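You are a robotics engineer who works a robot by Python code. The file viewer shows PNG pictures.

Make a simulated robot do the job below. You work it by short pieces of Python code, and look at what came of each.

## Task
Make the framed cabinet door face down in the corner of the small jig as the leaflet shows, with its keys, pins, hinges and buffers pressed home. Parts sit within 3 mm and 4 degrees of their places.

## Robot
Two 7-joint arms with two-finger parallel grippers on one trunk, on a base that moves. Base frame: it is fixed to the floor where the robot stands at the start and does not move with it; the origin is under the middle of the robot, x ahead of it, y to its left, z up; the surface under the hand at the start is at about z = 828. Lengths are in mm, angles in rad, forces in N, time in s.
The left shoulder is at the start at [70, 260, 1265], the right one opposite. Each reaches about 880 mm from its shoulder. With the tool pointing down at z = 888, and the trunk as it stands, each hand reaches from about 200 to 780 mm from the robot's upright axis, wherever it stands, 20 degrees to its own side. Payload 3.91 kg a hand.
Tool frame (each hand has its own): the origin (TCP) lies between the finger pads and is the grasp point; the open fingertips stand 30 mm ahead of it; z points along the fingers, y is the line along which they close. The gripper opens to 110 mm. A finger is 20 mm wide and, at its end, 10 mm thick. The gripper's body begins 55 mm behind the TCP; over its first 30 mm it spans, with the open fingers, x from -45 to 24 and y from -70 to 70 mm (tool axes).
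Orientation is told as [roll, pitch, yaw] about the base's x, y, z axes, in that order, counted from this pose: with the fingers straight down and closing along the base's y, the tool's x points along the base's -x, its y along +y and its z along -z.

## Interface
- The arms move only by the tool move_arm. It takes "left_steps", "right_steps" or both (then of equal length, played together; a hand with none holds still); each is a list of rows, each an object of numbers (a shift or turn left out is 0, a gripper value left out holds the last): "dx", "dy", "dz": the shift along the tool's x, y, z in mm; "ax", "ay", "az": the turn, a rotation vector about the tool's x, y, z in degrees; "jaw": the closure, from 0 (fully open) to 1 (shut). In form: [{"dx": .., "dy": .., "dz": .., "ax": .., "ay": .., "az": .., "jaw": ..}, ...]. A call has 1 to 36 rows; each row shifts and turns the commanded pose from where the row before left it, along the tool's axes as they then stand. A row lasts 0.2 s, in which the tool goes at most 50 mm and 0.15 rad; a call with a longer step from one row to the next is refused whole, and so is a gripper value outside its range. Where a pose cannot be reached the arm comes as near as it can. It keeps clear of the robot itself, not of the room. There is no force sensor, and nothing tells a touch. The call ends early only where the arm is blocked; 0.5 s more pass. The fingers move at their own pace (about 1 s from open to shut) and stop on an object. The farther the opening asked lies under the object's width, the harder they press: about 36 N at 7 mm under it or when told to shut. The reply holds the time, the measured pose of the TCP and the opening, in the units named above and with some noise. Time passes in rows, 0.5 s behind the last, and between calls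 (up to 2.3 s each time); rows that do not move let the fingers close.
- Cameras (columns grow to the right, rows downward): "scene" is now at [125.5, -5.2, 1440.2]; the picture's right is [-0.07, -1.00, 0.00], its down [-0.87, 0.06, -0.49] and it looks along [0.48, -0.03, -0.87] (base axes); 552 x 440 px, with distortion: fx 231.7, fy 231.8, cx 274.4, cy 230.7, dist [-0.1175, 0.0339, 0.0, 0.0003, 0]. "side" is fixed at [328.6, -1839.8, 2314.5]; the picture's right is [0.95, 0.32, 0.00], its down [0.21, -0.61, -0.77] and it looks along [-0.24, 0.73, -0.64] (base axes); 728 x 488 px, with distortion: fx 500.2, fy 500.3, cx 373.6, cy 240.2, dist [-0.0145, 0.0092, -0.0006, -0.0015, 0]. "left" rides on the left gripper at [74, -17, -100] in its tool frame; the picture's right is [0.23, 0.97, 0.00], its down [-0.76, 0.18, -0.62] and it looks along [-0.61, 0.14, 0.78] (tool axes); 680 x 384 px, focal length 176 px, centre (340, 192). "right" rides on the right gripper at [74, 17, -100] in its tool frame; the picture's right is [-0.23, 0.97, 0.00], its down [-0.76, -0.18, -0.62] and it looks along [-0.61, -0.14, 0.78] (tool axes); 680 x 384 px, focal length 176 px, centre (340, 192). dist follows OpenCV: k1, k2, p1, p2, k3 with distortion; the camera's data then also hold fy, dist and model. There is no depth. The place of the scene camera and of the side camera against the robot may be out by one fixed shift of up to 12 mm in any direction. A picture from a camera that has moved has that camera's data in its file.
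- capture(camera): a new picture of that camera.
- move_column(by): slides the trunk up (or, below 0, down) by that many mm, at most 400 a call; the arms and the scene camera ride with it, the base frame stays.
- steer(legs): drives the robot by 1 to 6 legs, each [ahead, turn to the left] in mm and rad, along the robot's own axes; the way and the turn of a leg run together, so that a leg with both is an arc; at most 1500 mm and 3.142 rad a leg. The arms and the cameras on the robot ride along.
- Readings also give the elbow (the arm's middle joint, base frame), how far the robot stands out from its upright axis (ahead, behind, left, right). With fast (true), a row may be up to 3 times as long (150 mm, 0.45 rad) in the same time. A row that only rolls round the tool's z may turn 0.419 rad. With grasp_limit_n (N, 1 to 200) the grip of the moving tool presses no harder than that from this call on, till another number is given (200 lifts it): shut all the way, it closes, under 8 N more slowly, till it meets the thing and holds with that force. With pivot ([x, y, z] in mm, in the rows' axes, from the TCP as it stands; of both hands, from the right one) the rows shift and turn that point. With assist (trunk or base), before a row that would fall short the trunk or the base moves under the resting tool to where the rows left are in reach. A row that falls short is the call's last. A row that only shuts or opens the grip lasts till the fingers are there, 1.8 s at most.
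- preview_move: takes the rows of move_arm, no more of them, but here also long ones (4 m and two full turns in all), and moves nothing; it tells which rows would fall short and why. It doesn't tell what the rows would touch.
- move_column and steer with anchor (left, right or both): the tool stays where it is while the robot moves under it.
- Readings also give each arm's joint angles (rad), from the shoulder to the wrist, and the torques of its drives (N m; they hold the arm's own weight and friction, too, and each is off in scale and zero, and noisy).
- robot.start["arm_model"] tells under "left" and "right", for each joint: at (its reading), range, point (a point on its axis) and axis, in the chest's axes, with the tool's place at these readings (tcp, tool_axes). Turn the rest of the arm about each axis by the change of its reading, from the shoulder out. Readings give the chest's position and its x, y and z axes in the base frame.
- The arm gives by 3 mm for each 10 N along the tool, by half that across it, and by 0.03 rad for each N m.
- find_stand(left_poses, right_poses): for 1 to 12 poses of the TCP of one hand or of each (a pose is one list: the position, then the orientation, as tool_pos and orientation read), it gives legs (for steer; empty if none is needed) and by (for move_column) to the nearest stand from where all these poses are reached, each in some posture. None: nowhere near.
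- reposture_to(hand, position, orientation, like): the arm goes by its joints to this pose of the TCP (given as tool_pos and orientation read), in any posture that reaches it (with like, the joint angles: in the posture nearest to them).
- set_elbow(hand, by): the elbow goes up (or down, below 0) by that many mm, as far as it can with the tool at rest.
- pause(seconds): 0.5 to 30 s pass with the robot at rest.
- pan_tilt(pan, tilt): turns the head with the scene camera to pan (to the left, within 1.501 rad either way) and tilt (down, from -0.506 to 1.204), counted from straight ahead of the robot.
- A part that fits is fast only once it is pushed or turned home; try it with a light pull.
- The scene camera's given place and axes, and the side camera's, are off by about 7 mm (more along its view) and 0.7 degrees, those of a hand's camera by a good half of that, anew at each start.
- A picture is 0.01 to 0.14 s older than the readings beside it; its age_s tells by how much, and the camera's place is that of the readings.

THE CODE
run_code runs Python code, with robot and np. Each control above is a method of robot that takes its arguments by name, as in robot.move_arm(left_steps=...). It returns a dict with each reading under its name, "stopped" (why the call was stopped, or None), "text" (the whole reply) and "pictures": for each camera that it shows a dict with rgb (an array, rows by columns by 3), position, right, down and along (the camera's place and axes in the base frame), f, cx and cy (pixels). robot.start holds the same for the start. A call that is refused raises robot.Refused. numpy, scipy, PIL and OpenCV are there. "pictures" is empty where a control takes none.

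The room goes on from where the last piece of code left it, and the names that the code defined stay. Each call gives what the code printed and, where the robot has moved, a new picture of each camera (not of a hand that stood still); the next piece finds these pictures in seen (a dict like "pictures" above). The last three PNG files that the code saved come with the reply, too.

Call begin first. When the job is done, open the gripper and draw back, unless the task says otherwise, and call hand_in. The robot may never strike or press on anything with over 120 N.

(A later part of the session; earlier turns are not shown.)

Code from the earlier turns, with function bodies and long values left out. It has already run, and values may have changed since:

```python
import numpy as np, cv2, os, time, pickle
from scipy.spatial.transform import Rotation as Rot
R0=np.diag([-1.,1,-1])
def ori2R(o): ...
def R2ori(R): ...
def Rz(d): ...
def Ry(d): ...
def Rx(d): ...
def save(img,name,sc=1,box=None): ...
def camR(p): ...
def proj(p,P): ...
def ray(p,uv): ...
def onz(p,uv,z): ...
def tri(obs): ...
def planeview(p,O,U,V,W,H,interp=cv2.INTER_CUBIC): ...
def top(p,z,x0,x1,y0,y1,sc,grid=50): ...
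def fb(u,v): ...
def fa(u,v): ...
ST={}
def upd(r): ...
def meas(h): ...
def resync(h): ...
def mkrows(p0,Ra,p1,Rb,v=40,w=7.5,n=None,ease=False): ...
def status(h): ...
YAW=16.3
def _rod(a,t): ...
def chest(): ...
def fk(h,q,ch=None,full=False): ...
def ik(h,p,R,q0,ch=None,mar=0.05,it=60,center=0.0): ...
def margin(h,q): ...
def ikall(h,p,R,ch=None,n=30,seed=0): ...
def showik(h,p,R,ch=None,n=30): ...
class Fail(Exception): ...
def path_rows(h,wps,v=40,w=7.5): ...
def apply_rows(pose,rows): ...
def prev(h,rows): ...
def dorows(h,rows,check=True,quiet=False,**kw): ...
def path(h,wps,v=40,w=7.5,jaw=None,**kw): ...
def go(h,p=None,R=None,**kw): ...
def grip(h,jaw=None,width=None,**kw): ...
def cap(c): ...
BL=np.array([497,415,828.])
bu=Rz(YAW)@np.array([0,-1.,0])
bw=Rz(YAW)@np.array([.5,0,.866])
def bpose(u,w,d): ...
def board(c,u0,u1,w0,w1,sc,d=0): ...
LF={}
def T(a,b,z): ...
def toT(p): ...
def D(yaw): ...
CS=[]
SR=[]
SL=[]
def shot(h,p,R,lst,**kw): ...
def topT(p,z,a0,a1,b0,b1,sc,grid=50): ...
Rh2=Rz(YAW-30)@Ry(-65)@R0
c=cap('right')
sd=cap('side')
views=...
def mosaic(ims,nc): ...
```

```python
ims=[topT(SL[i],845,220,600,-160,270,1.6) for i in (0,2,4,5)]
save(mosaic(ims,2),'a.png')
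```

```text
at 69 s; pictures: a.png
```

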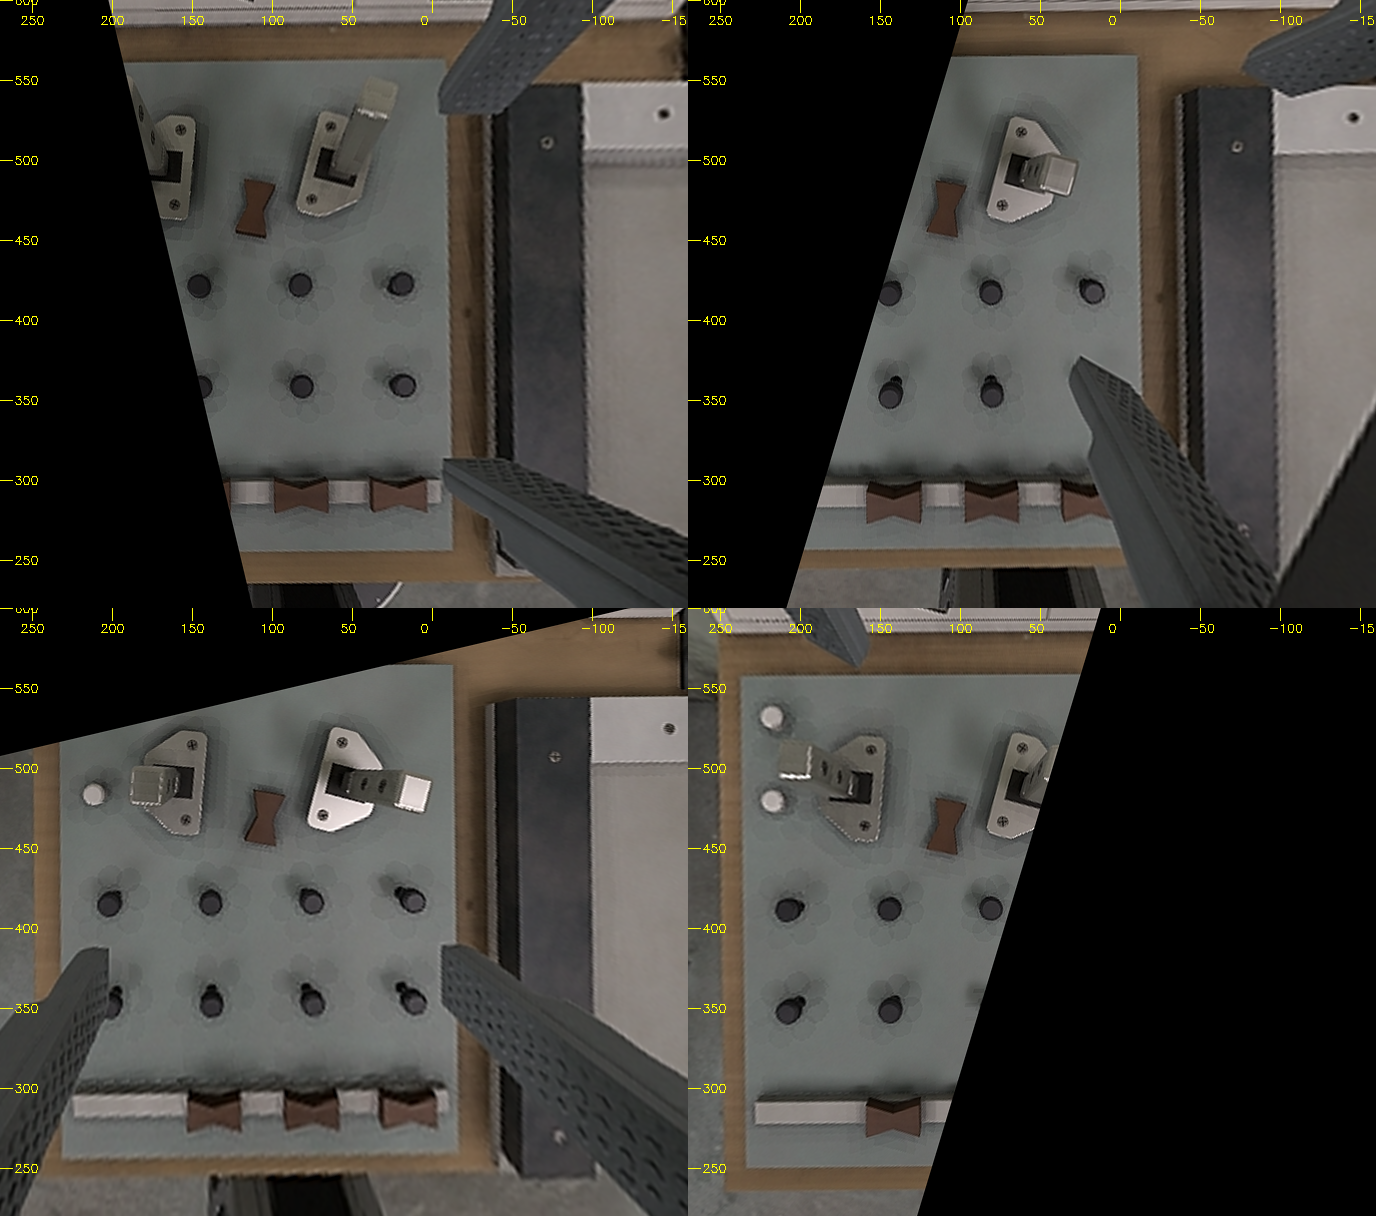

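```python
lib5 = r'''
from scipy.sparse import lil_matrix
NOM={}
def gray(c):
    if 'g' not in c: c['g']=cv2.cvtColor(c['rgb'],cv2.COLOR_RGB2GRAY).astype(np.float32)
    return c['g']
def setpose(c,pos,Rc):
    if 'raw' not in c: c['raw']=(np.array(c['position'],float),camR(c).T)
    c['position']=np.array(pos); c['right'],c['down'],c['along']=Rc.T
def gmask(c):
    if 'mask' in c: return c['mask']
    h=c['hand']; m=np.zeros(c['rgb'].shape[:2],np.uint8); m[2:-2,2:-2]=1
    poly={'left':[(133,284),(188,212),(512,256),(552,318),(680,384),(0,384)],'right':[(156,304),(190,252),(474,209),(515,265),(680,384),(0,384)]}[h]
    cv2.fillPoly(m,[np.array(poly,np.int32)],0)
    t,Rm=HE[h]; cc=dict(position=t,right=Rm[:,0],down=Rm[:,1],along=Rm[:,2],f=c['f'],cx=c['cx'],cy=c['cy'])
    w=c['w']/2
    for s in(1,-1):
        pts=np.array([[x,s*(w+y),z] for x in(-12,12) for y,z in((-2,32),(12,32),(-2,-57),(20,-57),(17,0))])
        cv2.fillConvexPoly(m,cv2.convexHull(np.round(proj(cc,pts)).astype(np.int32)),0)
        pts=np.array([[x,s*(w+y),z] for x in(-17,17) for y in(-3,22) for z in(-42,-60)])
        cv2.fillConvexPoly(m,cv2.convexHull(np.round(proj(cc,pts)).astype(np.int32)),0)
    c['mask']=m; return m
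def patch(c,P,U,V,half,res):
    n=int(round(half*res)); g=np.arange(-n,n+1)/res
    X=P+g[None,:,None]*U+g[:,None,None]*V
    m=np.nan_to_num(proj(c,X),nan=-100).astype(np.float32)
    ok=cv2.remap(gmask(c),m[...,0],m[...,1],cv2.INTER_NEAREST)
    return cv2.remap(gray(c),m[...,0],m[...,1],cv2.INTER_CUBIC),ok
def pxscale(c,P,U,V):
    a=proj(c,np.array([P,P+U,P+V])); J=np.array([a[1]-a[0],a[2]-a[0]])
    if not np.isfinite(J).all(): return 0
    return np.linalg.svd(J)[1][1]
def peak(S):
    i,j=np.unravel_index(np.argmax(S),S.shape)
    if i in(0,S.shape[0]-1) or j in(0,S.shape[1]-1): return None
    dx=.5*(S[i,j-1]-S[i,j+1])/(S[i,j-1]-2*S[i,j]+S[i,j+1]); dy=.5*(S[i-1,j]-S[i+1,j])/(S[i-1,j]-2*S[i,j]+S[i+1,j])
    return j+dx-(S.shape[1]-1)/2,i+dy-(S.shape[0]-1)/2,S[i,j]
def locate(c,tm,P,U,V,half,search,res,blur=0.7):
    im,ok=patch(c,P,U,V,half+search,res)
    if ok.mean()<0.3: return None
    if blur: im=cv2.GaussianBlur(im,(0,0),blur*res); tm=cv2.GaussianBlur(tm,(0,0),blur*res)
    pk=peak(cv2.matchTemplate(im,tm,cv2.TM_CCOEFF_NORMED))
    if pk is None: return None
    Q=P+(pk[0]*U+pk[1]*V)/res
    if patch(c,Q,U,V,half,0.5)[1].min()<1: return None
    return Q,pk[2]
def matchall(cs,F,search,thr=0.8,res=3,minsc=0.35):
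    obs=[]
    for j,f in enumerate(F):
        P,U,V,half=f['P'],f['U'],f['V'],f['half']
        for i,c in enumerate(cs):
            if pxscale(c,P,U,V)<minsc: continue
            r=locate(c,f['tm'],P,U,V,half,search,res)
            if r is not None and r[1]>thr: obs.append((i,j,*proj(c,r[0]),r[1]))
    return np.array(obs)
def rv2R(v): return Rot.from_rotvec(v).as_matrix()
def bundle(cs,F,obs,src='tool',spos=1.0,srot=0.002,fixP=False,freef=False,verbose=True):
    hs=sorted(set(c['hand'] for c in cs)); nc=len(cs); nf=len(F); nh=len(hs)
    ci=obs[:,0].astype(int); fj=obs[:,1].astype(int); uv=obs[:,2:4]
    C0=np.array([c['position'] for c in cs]); Rc0=np.array([camR(c).T for c in cs]); P0=np.array([f['P'] for f in F])
    hi=np.array([hs.index(c['hand']) for c in cs])
    tp=np.array([c[src][0] for c in cs]); tR=np.array([c[src][1] for c in cs])
    ht=np.array([HE[h][0] for h in hs]); hR=np.array([HE[h][1] for h in hs])
    sP=np.array([f.get('sP',30.) for f in F])[:,None]
    def unpack(x):
        a=x[:6*nc].reshape(nc,6); b=x[6*nc:6*nc+3*nf].reshape(nf,3); h=x[6*nc+3*nf:].reshape(nh,7)
        return C0+a[:,:3],rv2R(a[:,3:]/200)@Rc0,P0+b,ht+h[:,:3],rv2R(h[:,3:6]/200)@hR,175.8+h[:,6]
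    def res(x):
        C,Rc,P,t,R,f=unpack(x)
        X=np.einsum('nji,nj->ni',Rc[ci],P[fj]-C[ci])
        e=(X[:,:2]/X[:,2:]*f[hi[ci]][:,None]+[CX,CY]-uv)/0.25
        Rt=Rc@R[hi].transpose(0,2,1); pt=C-np.einsum('nij,nj->ni',Rt,t[hi])
        return np.r_[e.ravel(),np.c_[(pt-tp)/spos,Rot.from_matrix(Rt@tR.transpose(0,2,1)).as_rotvec()/srot].ravel(),((P-P0)/sP).ravel(),np.c_[(t-ht)/6,(f-175.8)/(3 if freef else 0.001)].ravel()]
    n=6*nc+3*nf+7*nh; m=len(res(np.zeros(n))); S=lil_matrix((m,n),dtype=int); no=len(obs); o=6*nc+3*nf
    for k in range(no):
        S[2*k:2*k+2,6*ci[k]:6*ci[k]+6]=1; S[2*k:2*k+2,6*nc+3*fj[k]:6*nc+3*fj[k]+3]=1; S[2*k:2*k+2,o+7*hi[ci[k]]+6]=1
    for i in range(nc): S[2*no+6*i:2*no+6*i+6,6*i:6*i+6]=1; S[2*no+6*i:2*no+6*i+6,o+7*hi[i]:o+7*hi[i]+6]=1
    for j in range(3*nf): S[2*no+6*nc+j,6*nc+j]=1
    S[2*no+6*nc+3*nf:,o:]=1
    from scipy.optimize._numdiff import approx_derivative,group_columns
    S=S.tocsr(); grp=group_columns(S); x=np.zeros(n)
    for it in range(14):
        r=res(x); J=approx_derivative(res,x,method='2-point',abs_step=1e-4,sparsity=(S,grp),f0=r)
        w=np.ones(m); en=np.repeat(np.linalg.norm(r[:2*no].reshape(-1,2),axis=1),2); sc=max(2,20/1.6**it); w[:2*no]=1/(1+(en/sc)**2)
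        H=(J.T@J.multiply(w[:,None])).toarray(); x=x-np.linalg.solve(H+1e-8*np.eye(n),J.T@(w*r))
    C,Rc,P,t,R,f=unpack(x); r=res(x); e=r[:2*no].reshape(-1,2)*.25; sd=np.sqrt(np.diag(np.linalg.inv(H)))[o:].reshape(nh,7)
    for i,c in enumerate(cs): setpose(c,C[i],Rc[i])
    for j,ff in enumerate(F): ff['P']=P[j]; ff['n']=int(((fj==j)&(np.linalg.norm(e,axis=1)<0.8)).sum())
    for k,h in enumerate(hs):
        HE[h]=(t[k],R[k])
        if verbose: print(h,'t',t[k],'rv',Rot.from_matrix(R[k]).as_rotvec(degrees=True),'f',f[k],'sd',sd[k])
    if verbose: print('obs',no,'median px',np.median(np.linalg.norm(e,axis=1)),'inl',(np.linalg.norm(e,axis=1)<0.8).mean())
    return e
def toolfromcam(c):
    t,R=HE[c['hand']]; Rt=camR(c).T@R.T; return c['position']-Rt@t,Rt
'''
open('lib5.py','w').write(lib5); exec(lib5)
CX,CY=340.,192.
HE={}
c=SR[0]; p,R=c['tool']; HE['right']=(np.array([74.,17,-100]),R.T@camR(c).T)
HE['left']=(np.array([72.3,-17,-100.5]),Rot.from_rotvec([-32.49,-25.7,73.77],degrees=True).as_matrix())
for c in LF.values(): c['hand']='left'
CS[-1]['hand']='left'
csL=SL+list(LF.values())+[CS[-1]]
UA,UB,UZ=T(1,0,0),T(0,1,0),np.array([0,0,1.])
def mkfeat(c,P,U,V,half,name=''):
    return dict(P=np.array(P,float),U=U,V=V,half=half,name=name,tm=patch(c,np.array(P,float),U,V,half,3)[0])
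F=[]
def addT(c,a,b,z,half,name): F.append(mkfeat(c,T(a,b,z),-UB,-UA,half,name))
c=SL[2]
addT(c,517.5,62,845,5,'h2far'); addT(c,472,73.5,845,5,'h2near'); addT(c,508.5,-73.5,845,6,'bscrewfar'); addT(c,526.5,-146,845,6,'wscrewL'); addT(c,470,108,845,20,'key0')
c=SL[4]
addT(c,514.5,150,845,5,'h1far'); addT(c,467.5,154,845,5,'h1near'); addT(c,484,212,845,9,'buf1')
addT(SL[0],405,-22,845,7,'knot')
F[-1]['P']=onz(SL[0],proj(SL[0],F[-1]['P']),828)
# leaflet features
for k,c in LF.items():
    u0,w0=k[0]-50,k[1]-90
    im=cv2.cvtColor(board(c,u0,u0+120,w0,w0+160,3),cv2.COLOR_RGB2GRAY)
    pts=cv2.goodFeaturesToTrack(cv2.GaussianBlur(im,(0,0),3),25,0.05,45,blockSize=15)
    for x,y in pts[:,0]:
        u=u0+x/3; w=w0+160-y/3
        if not(12<u<415 and 10<w<295): continue
        Pp=BL+bu*u+bw*w
        if patch(c,Pp,bu,-bw,10,1)[1].min()<1 or any(np.linalg.norm(f['P']-Pp)<12 for f in F): continue
        F.append(mkfeat(c,Pp,bu,-bw,9,'lf'))
print(len(F))
t0=time.time()
obs=matchall(csL,F,9); e=bundle(csL,F,obs); print(time.time()-t0)
obs=matchall(csL,F,3); e=bundle(csL,F,obs)
for f in F[:9]: print(f['name'],toT(f['P']),f['n'])
```

```text
109
left t [ 69.642 -20.827 -93.325] rv [-32.445 -25.431  74.053] f 175.80000403653506 sd [0.366 0.388 0.666 0.198 0.178 0.247 0.001]
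obs 494 median px 0.06530040766995897 inl 0.9939271255060729
6.677064418792725
left t [ 69.637 -21.035 -92.96 ] rv [-32.466 -25.417  74.059] f 175.80000254295055 sd [0.359 0.384 0.665 0.192 0.17  0.245 0.001]
obs 501 median px 0.04390040678153718 inl 0.9960079840319361
h2far [512.755  64.039 848.281] 10
h2near [469.368  75.384 848.567] 10
bscrewfar [503.92  -67.006 845.548] 8
wscrewL [ 520.809 -136.642  845.868] 5
key0 [466.86  109.112 837.474] 6
h1far [511.45  153.729 848.066] 7
h1near [466.417 157.436 848.044] 6
buf1 [482.183 213.446 846.702] 4
knot [404.62  -32.532 819.778] 8
at 69 s; pictures: none, as the robot has not moved
```

```python
E={k:[] for k in('tool','cmd','fk','raw')}
for c in csL:
    p,R=toolfromcam(c)
    for k in('tool','cmd'):
        E[k].append(np.r_[p-c[k][0],Rot.from_matrix(R@c[k][1].T).as_rotvec(degrees=True)])
    Rr=c['raw'][1]@Rot.from_rotvec([-32.49,-25.7,73.77],degrees=True).as_matrix().T
    E['raw'].append(np.r_[R.T@(c['position']-c['raw'][0]),Rot.from_matrix(R@Rr.T).as_rotvec(degrees=True)])
for k in('tool','cmd','raw'):
    print(k,np.std(E[k],0),np.mean(E[k],0)); 
print(np.round(np.c_[E['tool'],E['cmd'],E['raw']],2))
c=SL[0]; t,Rm=HE['left']; cc=dict(position=t,right=Rm[:,0],down=Rm[:,1],along=Rm[:,2],f=175.8,cx=340,cy=192)
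def overlay(c,pts,box,sc,col=(255,0,0),im=None,cam=None):
    if im is None: im=cv2.resize(np.ascontiguousarray(c['rgb'][box[1]:box[3],box[0]:box[2]]),None,fx=sc,fy=sc,interpolation=cv2.INTER_CUBIC)
    for q in proj(cam or c,np.array(pts,float)).reshape(-1,2):
        if np.isfinite(q).all():
            x,y=(q-box[:2]+.5)*sc-.5; cv2.circle(im,(int(round(x)),int(round(y))),2,col,-1)
    return im
pts=[[x,s_*y,30] for x in(-10,10) for y in(55,65) for s_ in(1,-1)]
avg=dict(CS[-1]); avg['rgb']=np.mean([c['rgb'] for c in CS],0).astype(np.uint8)
save(overlay(avg,pts,(200,120,480,260),5,cam=cc),'a.png')
```

```text
tool [0.467 0.462 0.465 0.042 0.049 0.061] [-0.001  0.     0.003 -0.002 -0.002  0.003]
cmd [0.959 1.016 0.78  0.138 0.12  0.113] [-0.422 -0.09   0.039  0.095  0.037  0.157]
raw [0.92  0.848 0.528 0.075 0.079 0.062] [-2.864 -3.945  7.585  0.003 -0.028  0.032]
[[ 0.93 -0.13  0.55  0.04  0.04 -0.05  0.74 -0.39  0.85  0.17  0.19  0.19 -2.32 -2.83  7.97  0.06 -0.03 -0.01]
 [-0.62 -0.66 -0.52 -0.02 -0.05 -0.1   0.74  2.62 -0.02 -0.22 -0.01  0.23 -2.69 -4.52  7.02  0.14 -0.13 -0.03]
 [-0.09  0.66 -0.82  0.04  0.09 -0.02  0.12  0.25 -0.12 -0.14  0.31  0.2  -1.91 -4.21  7.54  0.03 -0.01 -0.05]
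 [-0.34  0.42  0.08  0.01 -0.01 -0.06 -1.03 -0.24  1.68 -0.11 -0.13  0.14 -4.16 -5.06  8.2   0.09 -0.1   0.01]
 [-0.07 -0.06  0.96  0.04  0.02  0.05 -1.3   0.08 -1.44 -0.05  0.11  0.11 -3.73 -5.45  6.83 -0.08 -0.07  0.03]
 [-0.24  0.14 -0.17 -0.04  0.    0.14 -2.23 -1.34  0.33  0.18 -0.05  0.22 -4.13 -3.53  8.15 -0.13  0.06  0.18]
 [ 0.06 -0.15  0.23  0.08  0.01 -0.05 -1.47 -1.05 -0.47  0.28 -0.03  0.11 -4.   -2.87  6.65 -0.07  0.17  0.07]
 [-0.15 -0.43  0.29 -0.03  0.   -0.01 -1.81 -1.67 -0.61  0.23 -0.09  0.51 -4.02 -5.24  8.04 -0.12 -0.16  0.13]
 [-0.66 -0.08 -0.2  -0.09 -0.08 -0.05  0.52 -0.25 -0.8   0.19  0.23  0.24 -2.56 -2.32  7.39  0.06 -0.08 -0.08]
 [ 0.05  0.83 -0.13 -0.04 -0.02 -0.04  1.29  1.55 -0.63  0.12  0.06  0.09 -1.67 -3.71  6.91  0.   -0.02  0.06]
 [ 0.38 -0.51  0.08  0.07  0.03 -0.03 -0.55 -0.51 -0.32  0.15 -0.02  0.16 -3.05 -3.57  7.9   0.02 -0.06  0.06]
 [ 0.09 -0.87 -0.53 -0.06  0.06  0.03 -0.01 -0.59  0.77  0.18  0.05  0.16 -1.3  -5.04  7.33  0.02  0.09  0.11]
 [-0.77  0.26 -0.21 -0.01  0.06  0.    0.46 -1.08 -0.51  0.23  0.05  0.13 -3.97 -3.6   8.45  0.11 -0.11  0.03]
 [-0.39  0.58  0.69  0.01 -0.09  0.09 -0.26  0.26  0.3   0.12 -0.08  0.05 -2.99 -3.91  7.49 -0.02 -0.03  0.01]
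 [ 0.23 -0.26 -0.65  0.02 -0.09  0.08 -1.08  0.45  0.06  0.13 -0.07  0.04 -1.78 -3.3   7.48 -0.02 -0.05 -0.01]
 [ 0.27  0.19  0.01 -0.03 -0.01  0.05 -0.86  0.82 -0.08 -0.02 -0.03  0.01 -1.99 -4.33  7.17 -0.05  0.01  0.  ]
 [ 0.35 -0.35  0.5   0.   -0.02  0.05 -1.02  0.29  1.61  0.17  0.01  0.01 -2.47 -3.84  8.37 -0.04 -0.03  0.01]
 [ 0.93  0.46 -0.12 -0.03  0.02 -0.02  0.16 -0.81  0.08  0.1   0.18  0.23 -2.82 -3.69  7.63  0.06  0.03  0.05]]
at 69 s; pictures: a.png
```

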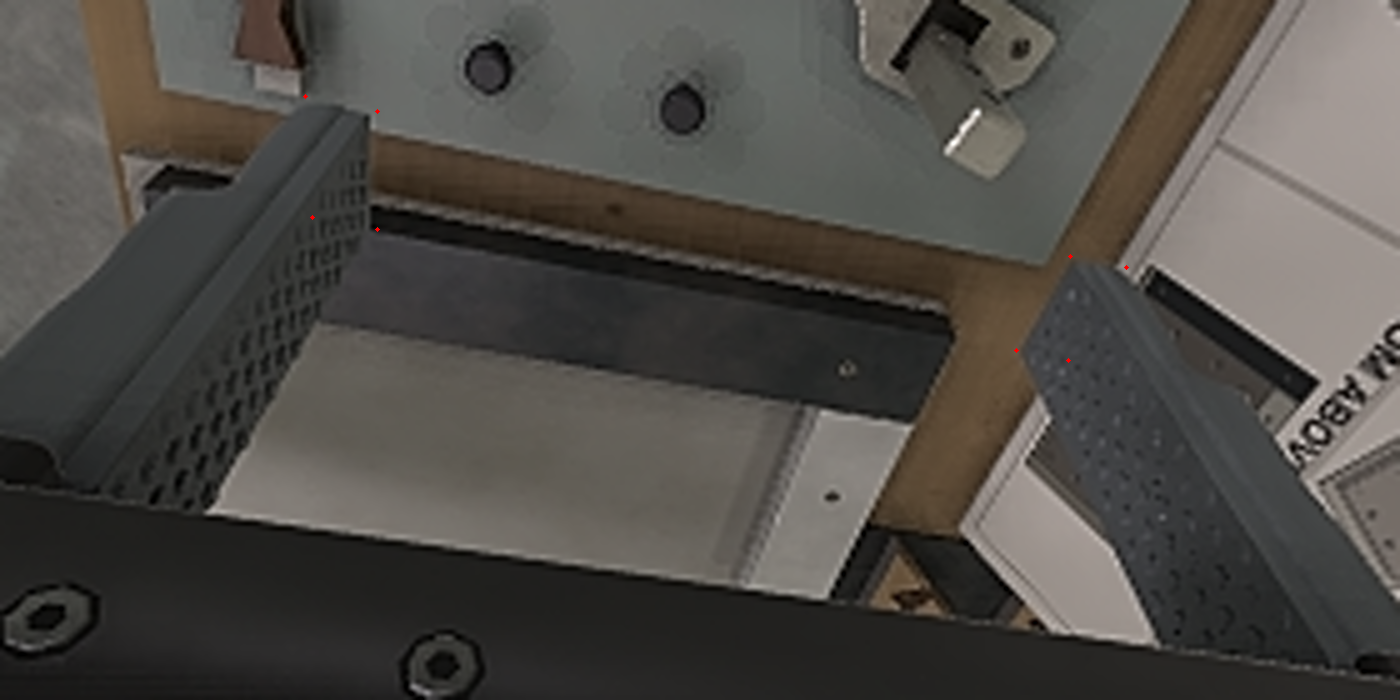

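```python
go('left',T(420,-20,1010),D(-130))
def basepose():
    x,y,h=ST['robot x, y, heading']; p=toT([x,y,0]); return p[0],p[1],np.degrees(h)-YAW
def steer(legs,**kw):
    r=upd(robot.steer(legs=legs,**kw)); 
    if r['stopped']: print(r['text'])
    resync('left');resync('right'); print('base',np.round(basepose(),1),'chest',toT(ST['chest position']),'t',ST['clock'])
    return r
a,b,h=basepose(); tgt=np.array([20,-330.])
d=tgt-[a,b]; ang=np.degrees(np.arctan2(d[1],d[0]))
r=steer([[0,np.radians(ang-h)],[float(np.linalg.norm(d)),0],[0,np.radians(-ang)]])
print(r['text'])
```

```text
left t=70.4 pos [ 409.    99.4 1010.9] ori [  -0.1    0.1 -113.7] w 110.0 err [0.3 0.7 0.9] rot [ 0.1  0.  -0. ] q [1.887, 0.218, -1.967, 2.149, -1.136, 0.091, 1.475]
base [  25.3 -327.6    0.4] chest [  23.364 -328.772 1266.6  ] t 79.4
clock: 79.4
left_tool_pos: [480.2, -98.2, 1010.7]
left_orientation: [-0.002, 0.002, -1.693]
left_grip_width: 110.0
left_joint angles: [1.883, 0.215, -1.965, 2.145, -1.138, 0.091, 1.477]
left_joint torques: [18.01, -1.53, 8.1, -1.51, -0.1, 0.01, 0.21]
left_elbow: [439.6, 112.9, 1372.8]
right_tool_pos: [626.2, -551.7, 1009.0]
right_orientation: [-0.003, 0.001, -2.918]
right_grip_width: 11.1
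right_joint angles: [1.934, 0.995, -2.066, 2.161, -1.307, 0.061, -0.382]
right_joint torques: [16.5, -3.11, 6.28, -0.67, 0.06, -0.03, -0.01]
right_elbow: [552.2, -766.5, 1334.6]
trunk travel left (down, up): [-777.0, 163.0]
robot x, y, heading: [116.2, -307.3, 0.292]
stands out: [521.0, 284.0, 389.0, 640.0]
chest position: [114.7, -309.0, 1266.6]
chest axes: [[0.9587, 0.2845, -0.0001], [-0.2845, 0.9587, 0.0004], [0.0002, -0.0004, 1.0]]
head pan, tilt: [-0.068, 1.063]
at 79 s; pictures: scene, right, left, side
```

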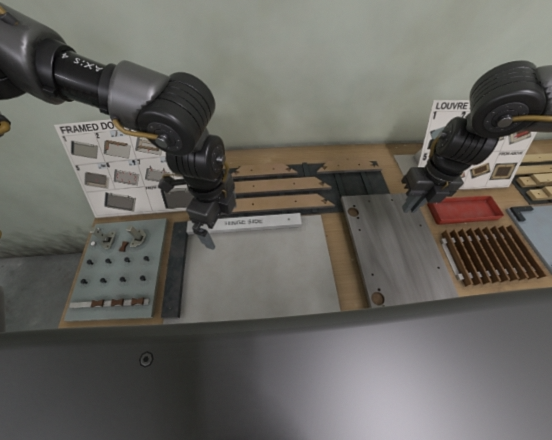

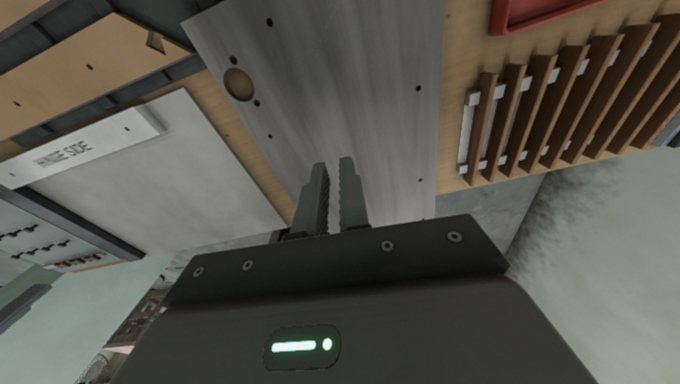

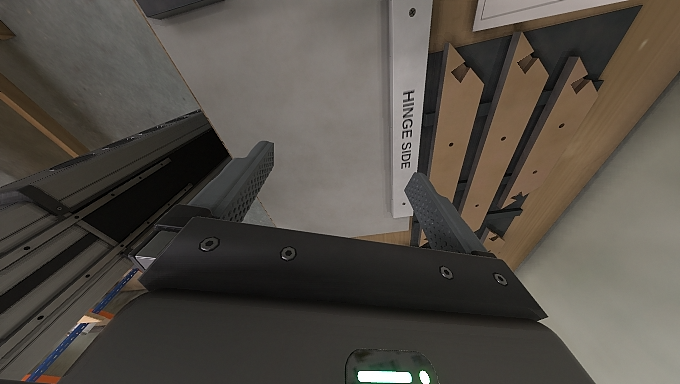

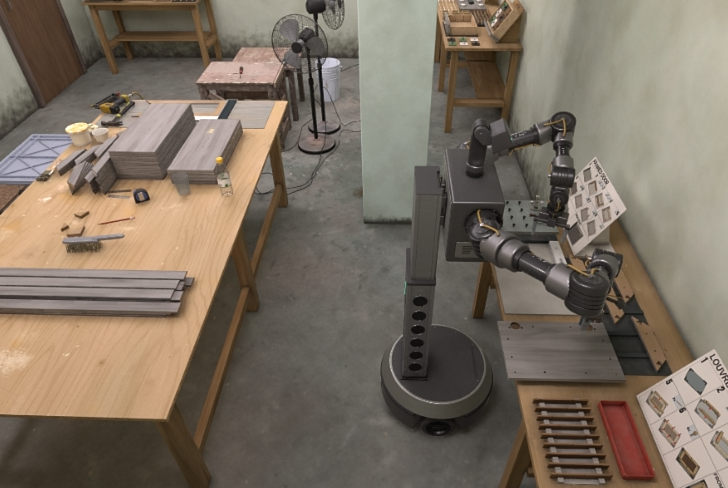

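```python
SL2=[];SR2=[]
views=[((470,-200,950),D(-90)),((600,-290,970),D(-110)),((620,-330,970),D(-180)),((470,-330,960),D(-180)),((470,-250,960),D(-270)),((500,-120,980),D(-300)),((360,-80,940),D(-270)),((440,-110,950),D(-180))]
for p,R in views: shot('left',T(*p),R,SL2)
go('left',T(430,0,1010),D(-180))
grip('right',0)
views=[((520,-620,990),D(-180)),((640,-600,970),D(-180)),((620,-480,970),D(-130)),((520,-450,960),D(-90)),((500,-380,960),D(-180)),((520,-360,960),D(-270)),((600,-450,980),D(-330)),((520,-560,990),Rz(YAW)@Rx(20)@Rz(-270)@R0),((480,-560,990),Rz(YAW)@Rx(-25)@Rz(-270)@R0),((500,-500,990),Rz(YAW)@Ry(-30)@Rz(-180)@R0),((400,-680,1000),D(-180))]
for p,R in views: shot('right',T(*p),R,SR2)
save(mosaic([c['rgb'][:260] for c in SL2[:8]],2),'a.png'); save(mosaic([c['rgb'][:240] for c in SR2],2),'b.png')
```

```text
left t=80.6 pos [506.5 -60.  949.1] ori [ -0.2   0.2 -73.7] w 110.0 err [-0.7  0.  -0.9] rot [0.1 0.2 0. ] q [1.742, 0.279, -2.035, 1.988, -1.129, -0.009, 1.663]
left t=82.1 pos [ 654.8 -107.2  969.9] ori [  0.1  -0.1 -93.9] w 110.0 err [-2.5  2.7 -0.1] rot [-0.1 -0.  -0.2] q [1.759, -0.033, -2.101, 1.285, -1.1, 0.328, 0.991]
left t=85.2 pos [ 687.7 -141.3  968.3] ori [  -0.2   -0.2 -163.8] w 110.0 err [ 0.   1.4 -1.7] rot [ 0.1  0.2 -0.1] q [1.775, -0.197, -2.239, 1.073, -1.018, 0.503, -0.23]
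left t=86.6 pos [ 540.8 -185.4  959. ] ori [  -0.1   -0.1 -163.6] w 110.0 err [-2.9 -0.6 -1. ] rot [0.1 0.1 0.1] q [1.784, -0.063, -2.018, 1.766, -1.084, 0.126, 0.236]
left t=89.4 pos [ 519.5 -106.1  959.7] ori [  0.   -0.2 106.3] w 110.0 err [-1.8  1.9 -0.3] rot [0.2 0.  0. ] q [1.902, 0.077, -2.222, 1.955, -0.883, 0.094, -1.346]
left t=90.9 pos [510.1  24.5 978.6] ori [ 0.  -0.2 76.3] w 110.0 err [-3.5 -0.7 -1.4] rot [ 0.2 -0.1 -0. ] q [1.918, 0.438, -2.218, 2.005, -0.998, 0.087, -2.18]
left t=92.3 pos [364.4  23.6 940.4] ori [  0.1  -0.1 106.4] w 110.0 err [-3.6 -0.7  0.4] rot [0.  0.1 0.1] q [1.78, 0.576, -2.211, 2.48, -1.094, -0.286, -1.368]
left t=95.0 pos [453.4  20.7 948.4] ori [   0.1   -0.4 -163.6] w 110.0 err [ 0.2  2.8 -1.6] rot [-0.2  0.4  0.1] q [1.806, 0.513, -2.159, 2.18, -1.068, -0.08, 0.012]
left t=96.5 pos [ 412.   121.2 1008.5] ori [   0.1   -0.3 -163.6] w 110.0 err [-0.7  0.5 -1.5] rot [-0.2  0.2  0.1] q [1.993, 0.859, -2.166, 2.267, -1.194, 0.047, -0.239]
right t=97.8 pos [ 626.1 -550.5 1009.4] ori [  -0.2   -0.1 -167.2] w 109.8 err [-0.1  1.2  0.4] rot [-0.   0.1 -0.1] q [1.936, 0.995, -2.065, 2.159, -1.309, 0.063, -0.384]
right t=98.9 pos [ 673.4 -448.3  986.3] ori [   0.2   -0.2 -163.8] w 109.8 err [ 0.3  0.8 -3.7] rot [-0.2  0.1 -0.1] q [1.812, 0.684, -2.03, 1.906, -1.227, 0.08, -0.374]
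right t=100.2 pos [ 781.1 -395.3  969.1] ori [   0.    -0.5 -163.7] w 109.8 err [-1.6  1.  -0.9] rot [-0.1  0.4  0. ] q [1.724, 0.428, -2.061, 1.292, -1.201, 0.253, -0.693]
right t=102.1 pos [ 728.9 -283.1  969.1] ori [   0.1   -0.2 -113.6] w 109.8 err [-0.9  3.6 -0.9] rot [-0.3 -0.   0.1] q [1.778, 0.199, -2.145, 1.375, -1.086, 0.298, -1.251]
right t=103.8 pos [ 623.6 -286.1  960.3] ori [  0.1  -0.1 -73.9] w 109.8 err [-1.8 -0.1  0.3] rot [-0.1 -0.1 -0.2] q [1.836, 0.213, -2.169, 1.82, -0.99, 0.124, -1.573]
right t=106.8 pos [ 586.6 -223.5  958.1] ori [  -0.2   -0.3 -163.6] w 109.8 err [ 0.   0.9 -1.9] rot [0.1 0.3 0.1] q [1.707, 0.106, -1.936, 1.745, -1.201, 0.079, 0.059]
right t=109.8 pos [ 599.7 -199.1  959.4] ori [  0.1   0.2 106.2] w 109.8 err [-0.4  0.5 -0.6] rot [-0.2  0.  -0.1] q [1.709, 0.045, -1.937, 1.621, -1.206, 0.12, 1.576]
right t=111.9 pos [ 701.2 -261.8  979.1] ori [ 0.1 -0.1 46. ] w 109.8 err [-1.   1.7 -0.9] rot [ 0.1 -0.  -0.3] q [1.735, 0.199, -1.986, 1.429, -1.211, 0.213, 2.292]
right t=114.2 pos [ 655.3 -391.   989.6] ori [  0.1 -19.8 106.4] w 109.8 err [-1.   0.5 -0.4] rot [-0.3  0.   0.1] q [1.813, 0.754, -2.065, 1.93, -0.887, 0.192, 1.185]
right t=115.8 pos [ 618.2 -402.   990.9] ori [ -0.2  25.  106.2] w 109.8 err [0.3 0.8 0.9] rot [ 0.  -0.2 -0.1] q [1.929, 0.175, -2.264, 2.0, -1.302, 0.143, 1.682]
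right t=118.9 pos [ 619.6 -338.   989.9] ori [   0.3   30.  -163.4] w 109.8 err [-0.6  1.6 -0.1] rot [-0.2 -0.1  0.2] q [1.904, 0.26, -2.239, 2.3, -1.122, -0.6, 0.391]
right t=120.8 pos [ 575.  -537.1 1001. ] ori [   0.    -0.2 -163.7] w 109.8 err [0.2 3.3 1. ] rot [-0.   0.2  0. ] q [2.012, 0.941, -2.222, 2.354, -1.192, -0.012, -0.239]
at 121 s; pictures: scene, right, left, side, a.png, b.png
```

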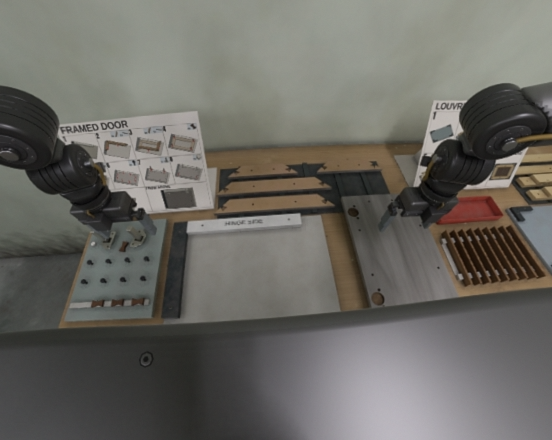

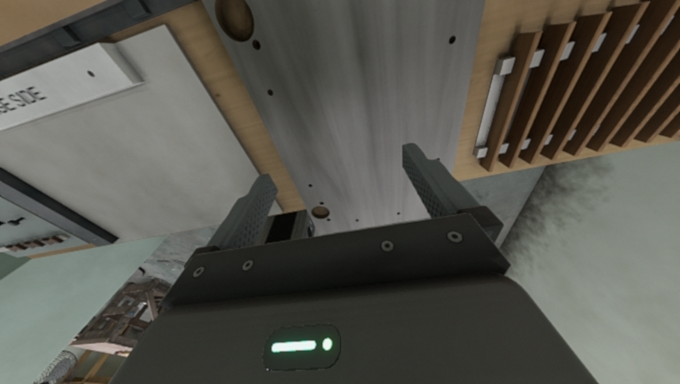

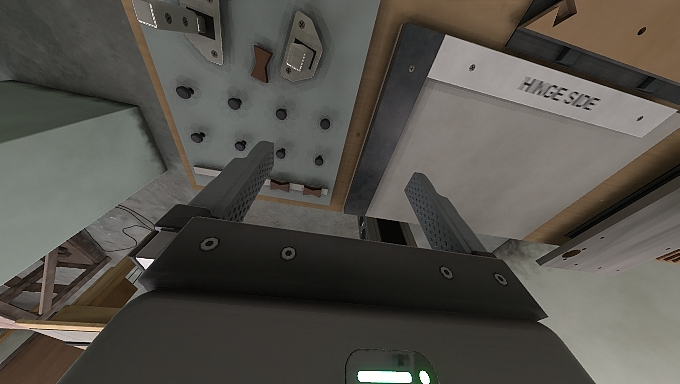

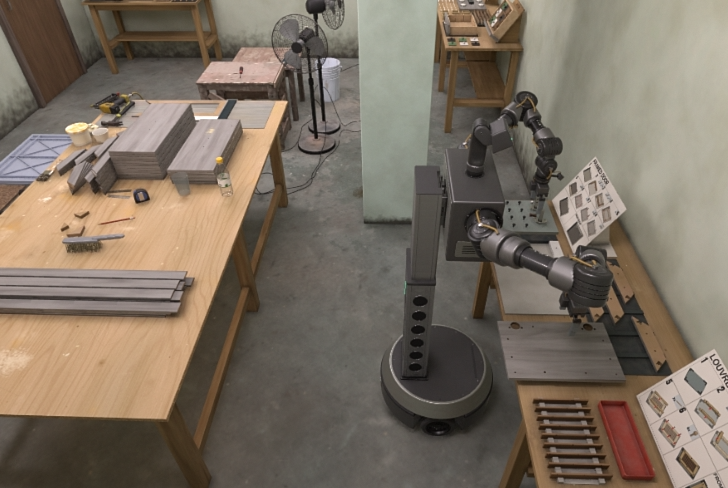

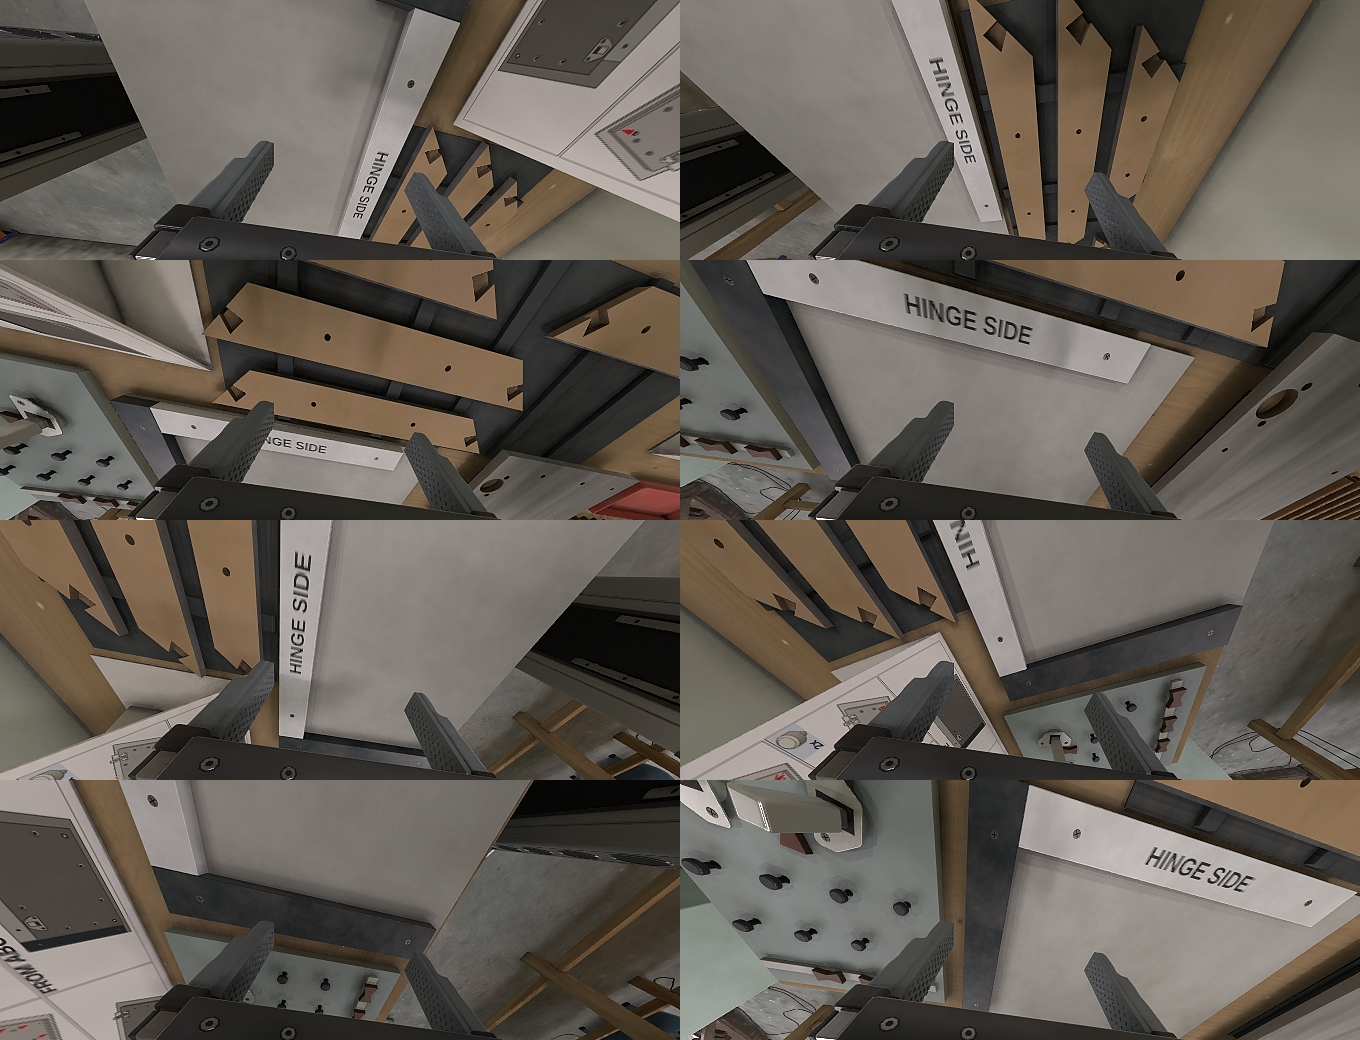

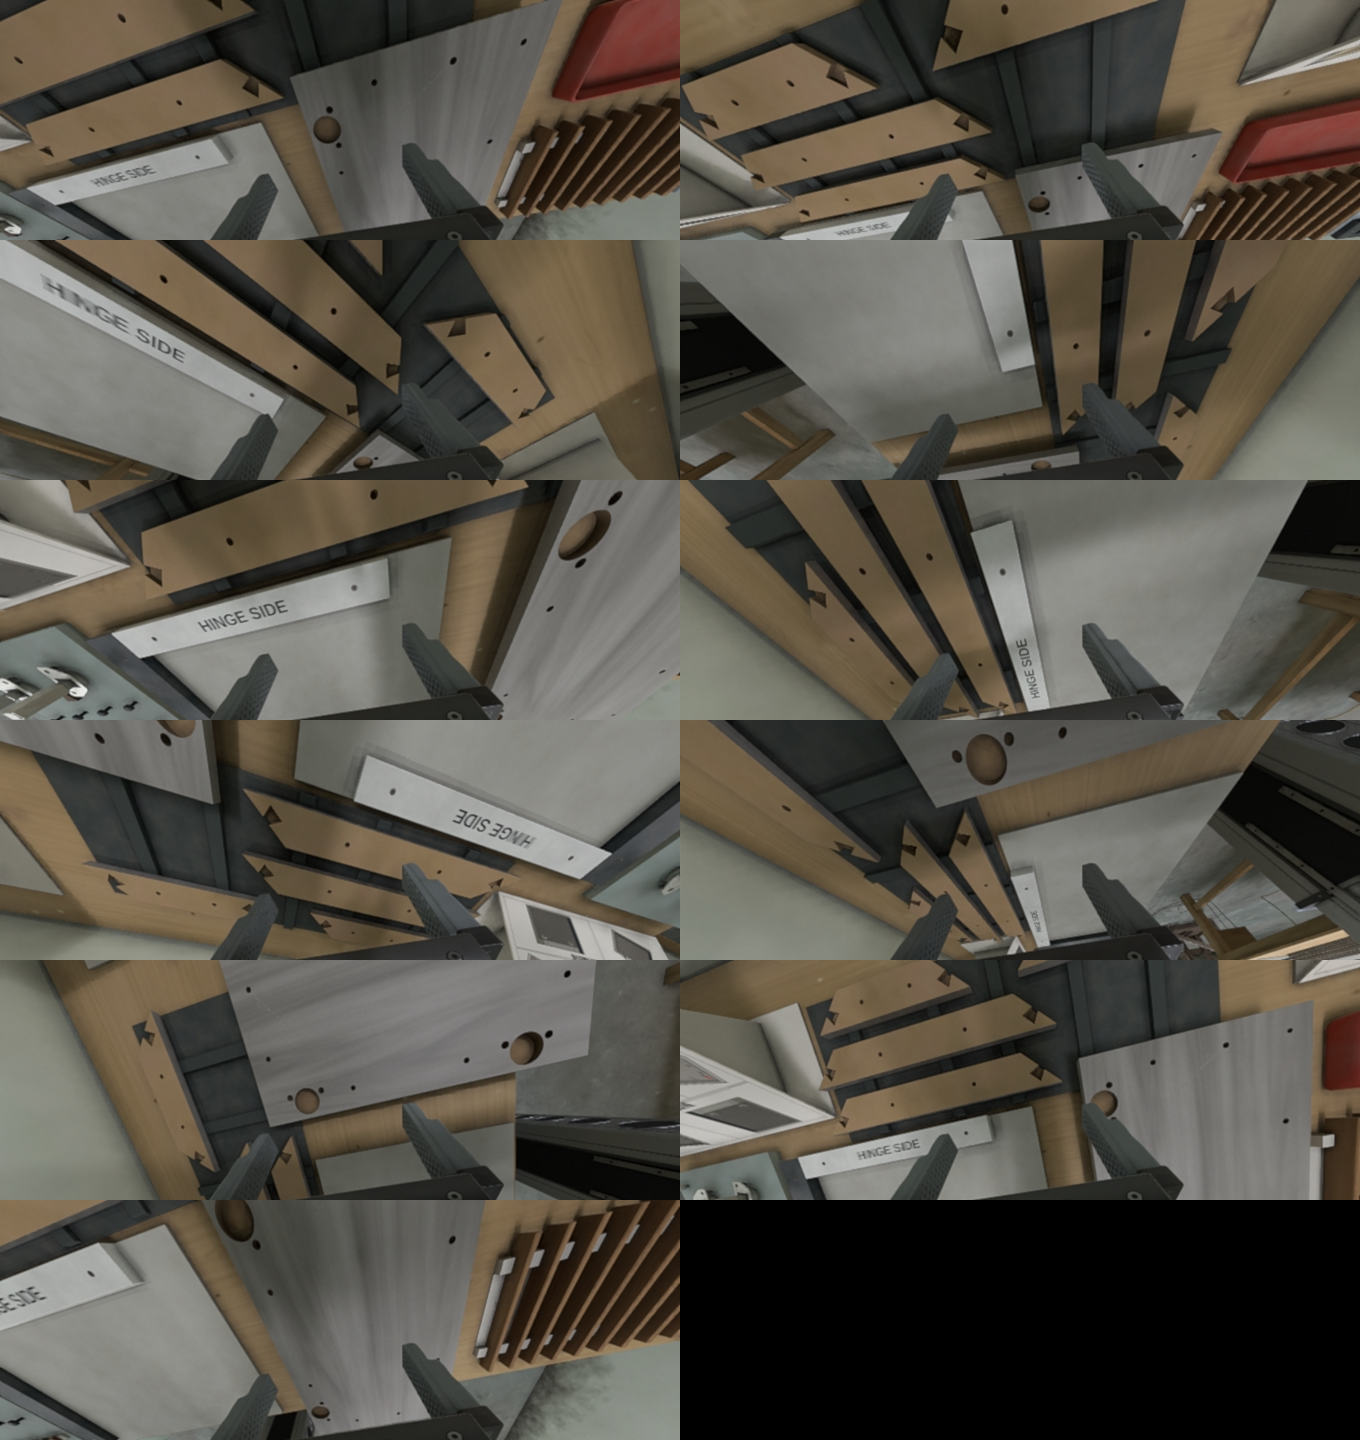

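```python
def fromtool(c,h=None):
    if h: c['hand']=h
    t,Rm=HE[c['hand']]; p,R=c['tool']; setpose(c,p+R@t,R@Rm); return c
for c in SL2+SR2: fromtool(c)
save(np.vstack([topT(SL2[2],845,480,780,-800,-50,1.8),topT(SL2[1],845,480,780,-800,-50,1.8)]),'a.png')
save(np.vstack([topT(SR2[8],858,160,780,-900,-450,1.5).transpose(0,1,2)]),'b.png')
save(np.hstack([topT(SR2[0],858,160,780,-900,-450,1.5),topT(SR2[10],858,160,780,-900,-450,1.5)]),'c.png')
```

```text
at 121 s; pictures: a.png, b.png, c.png
```

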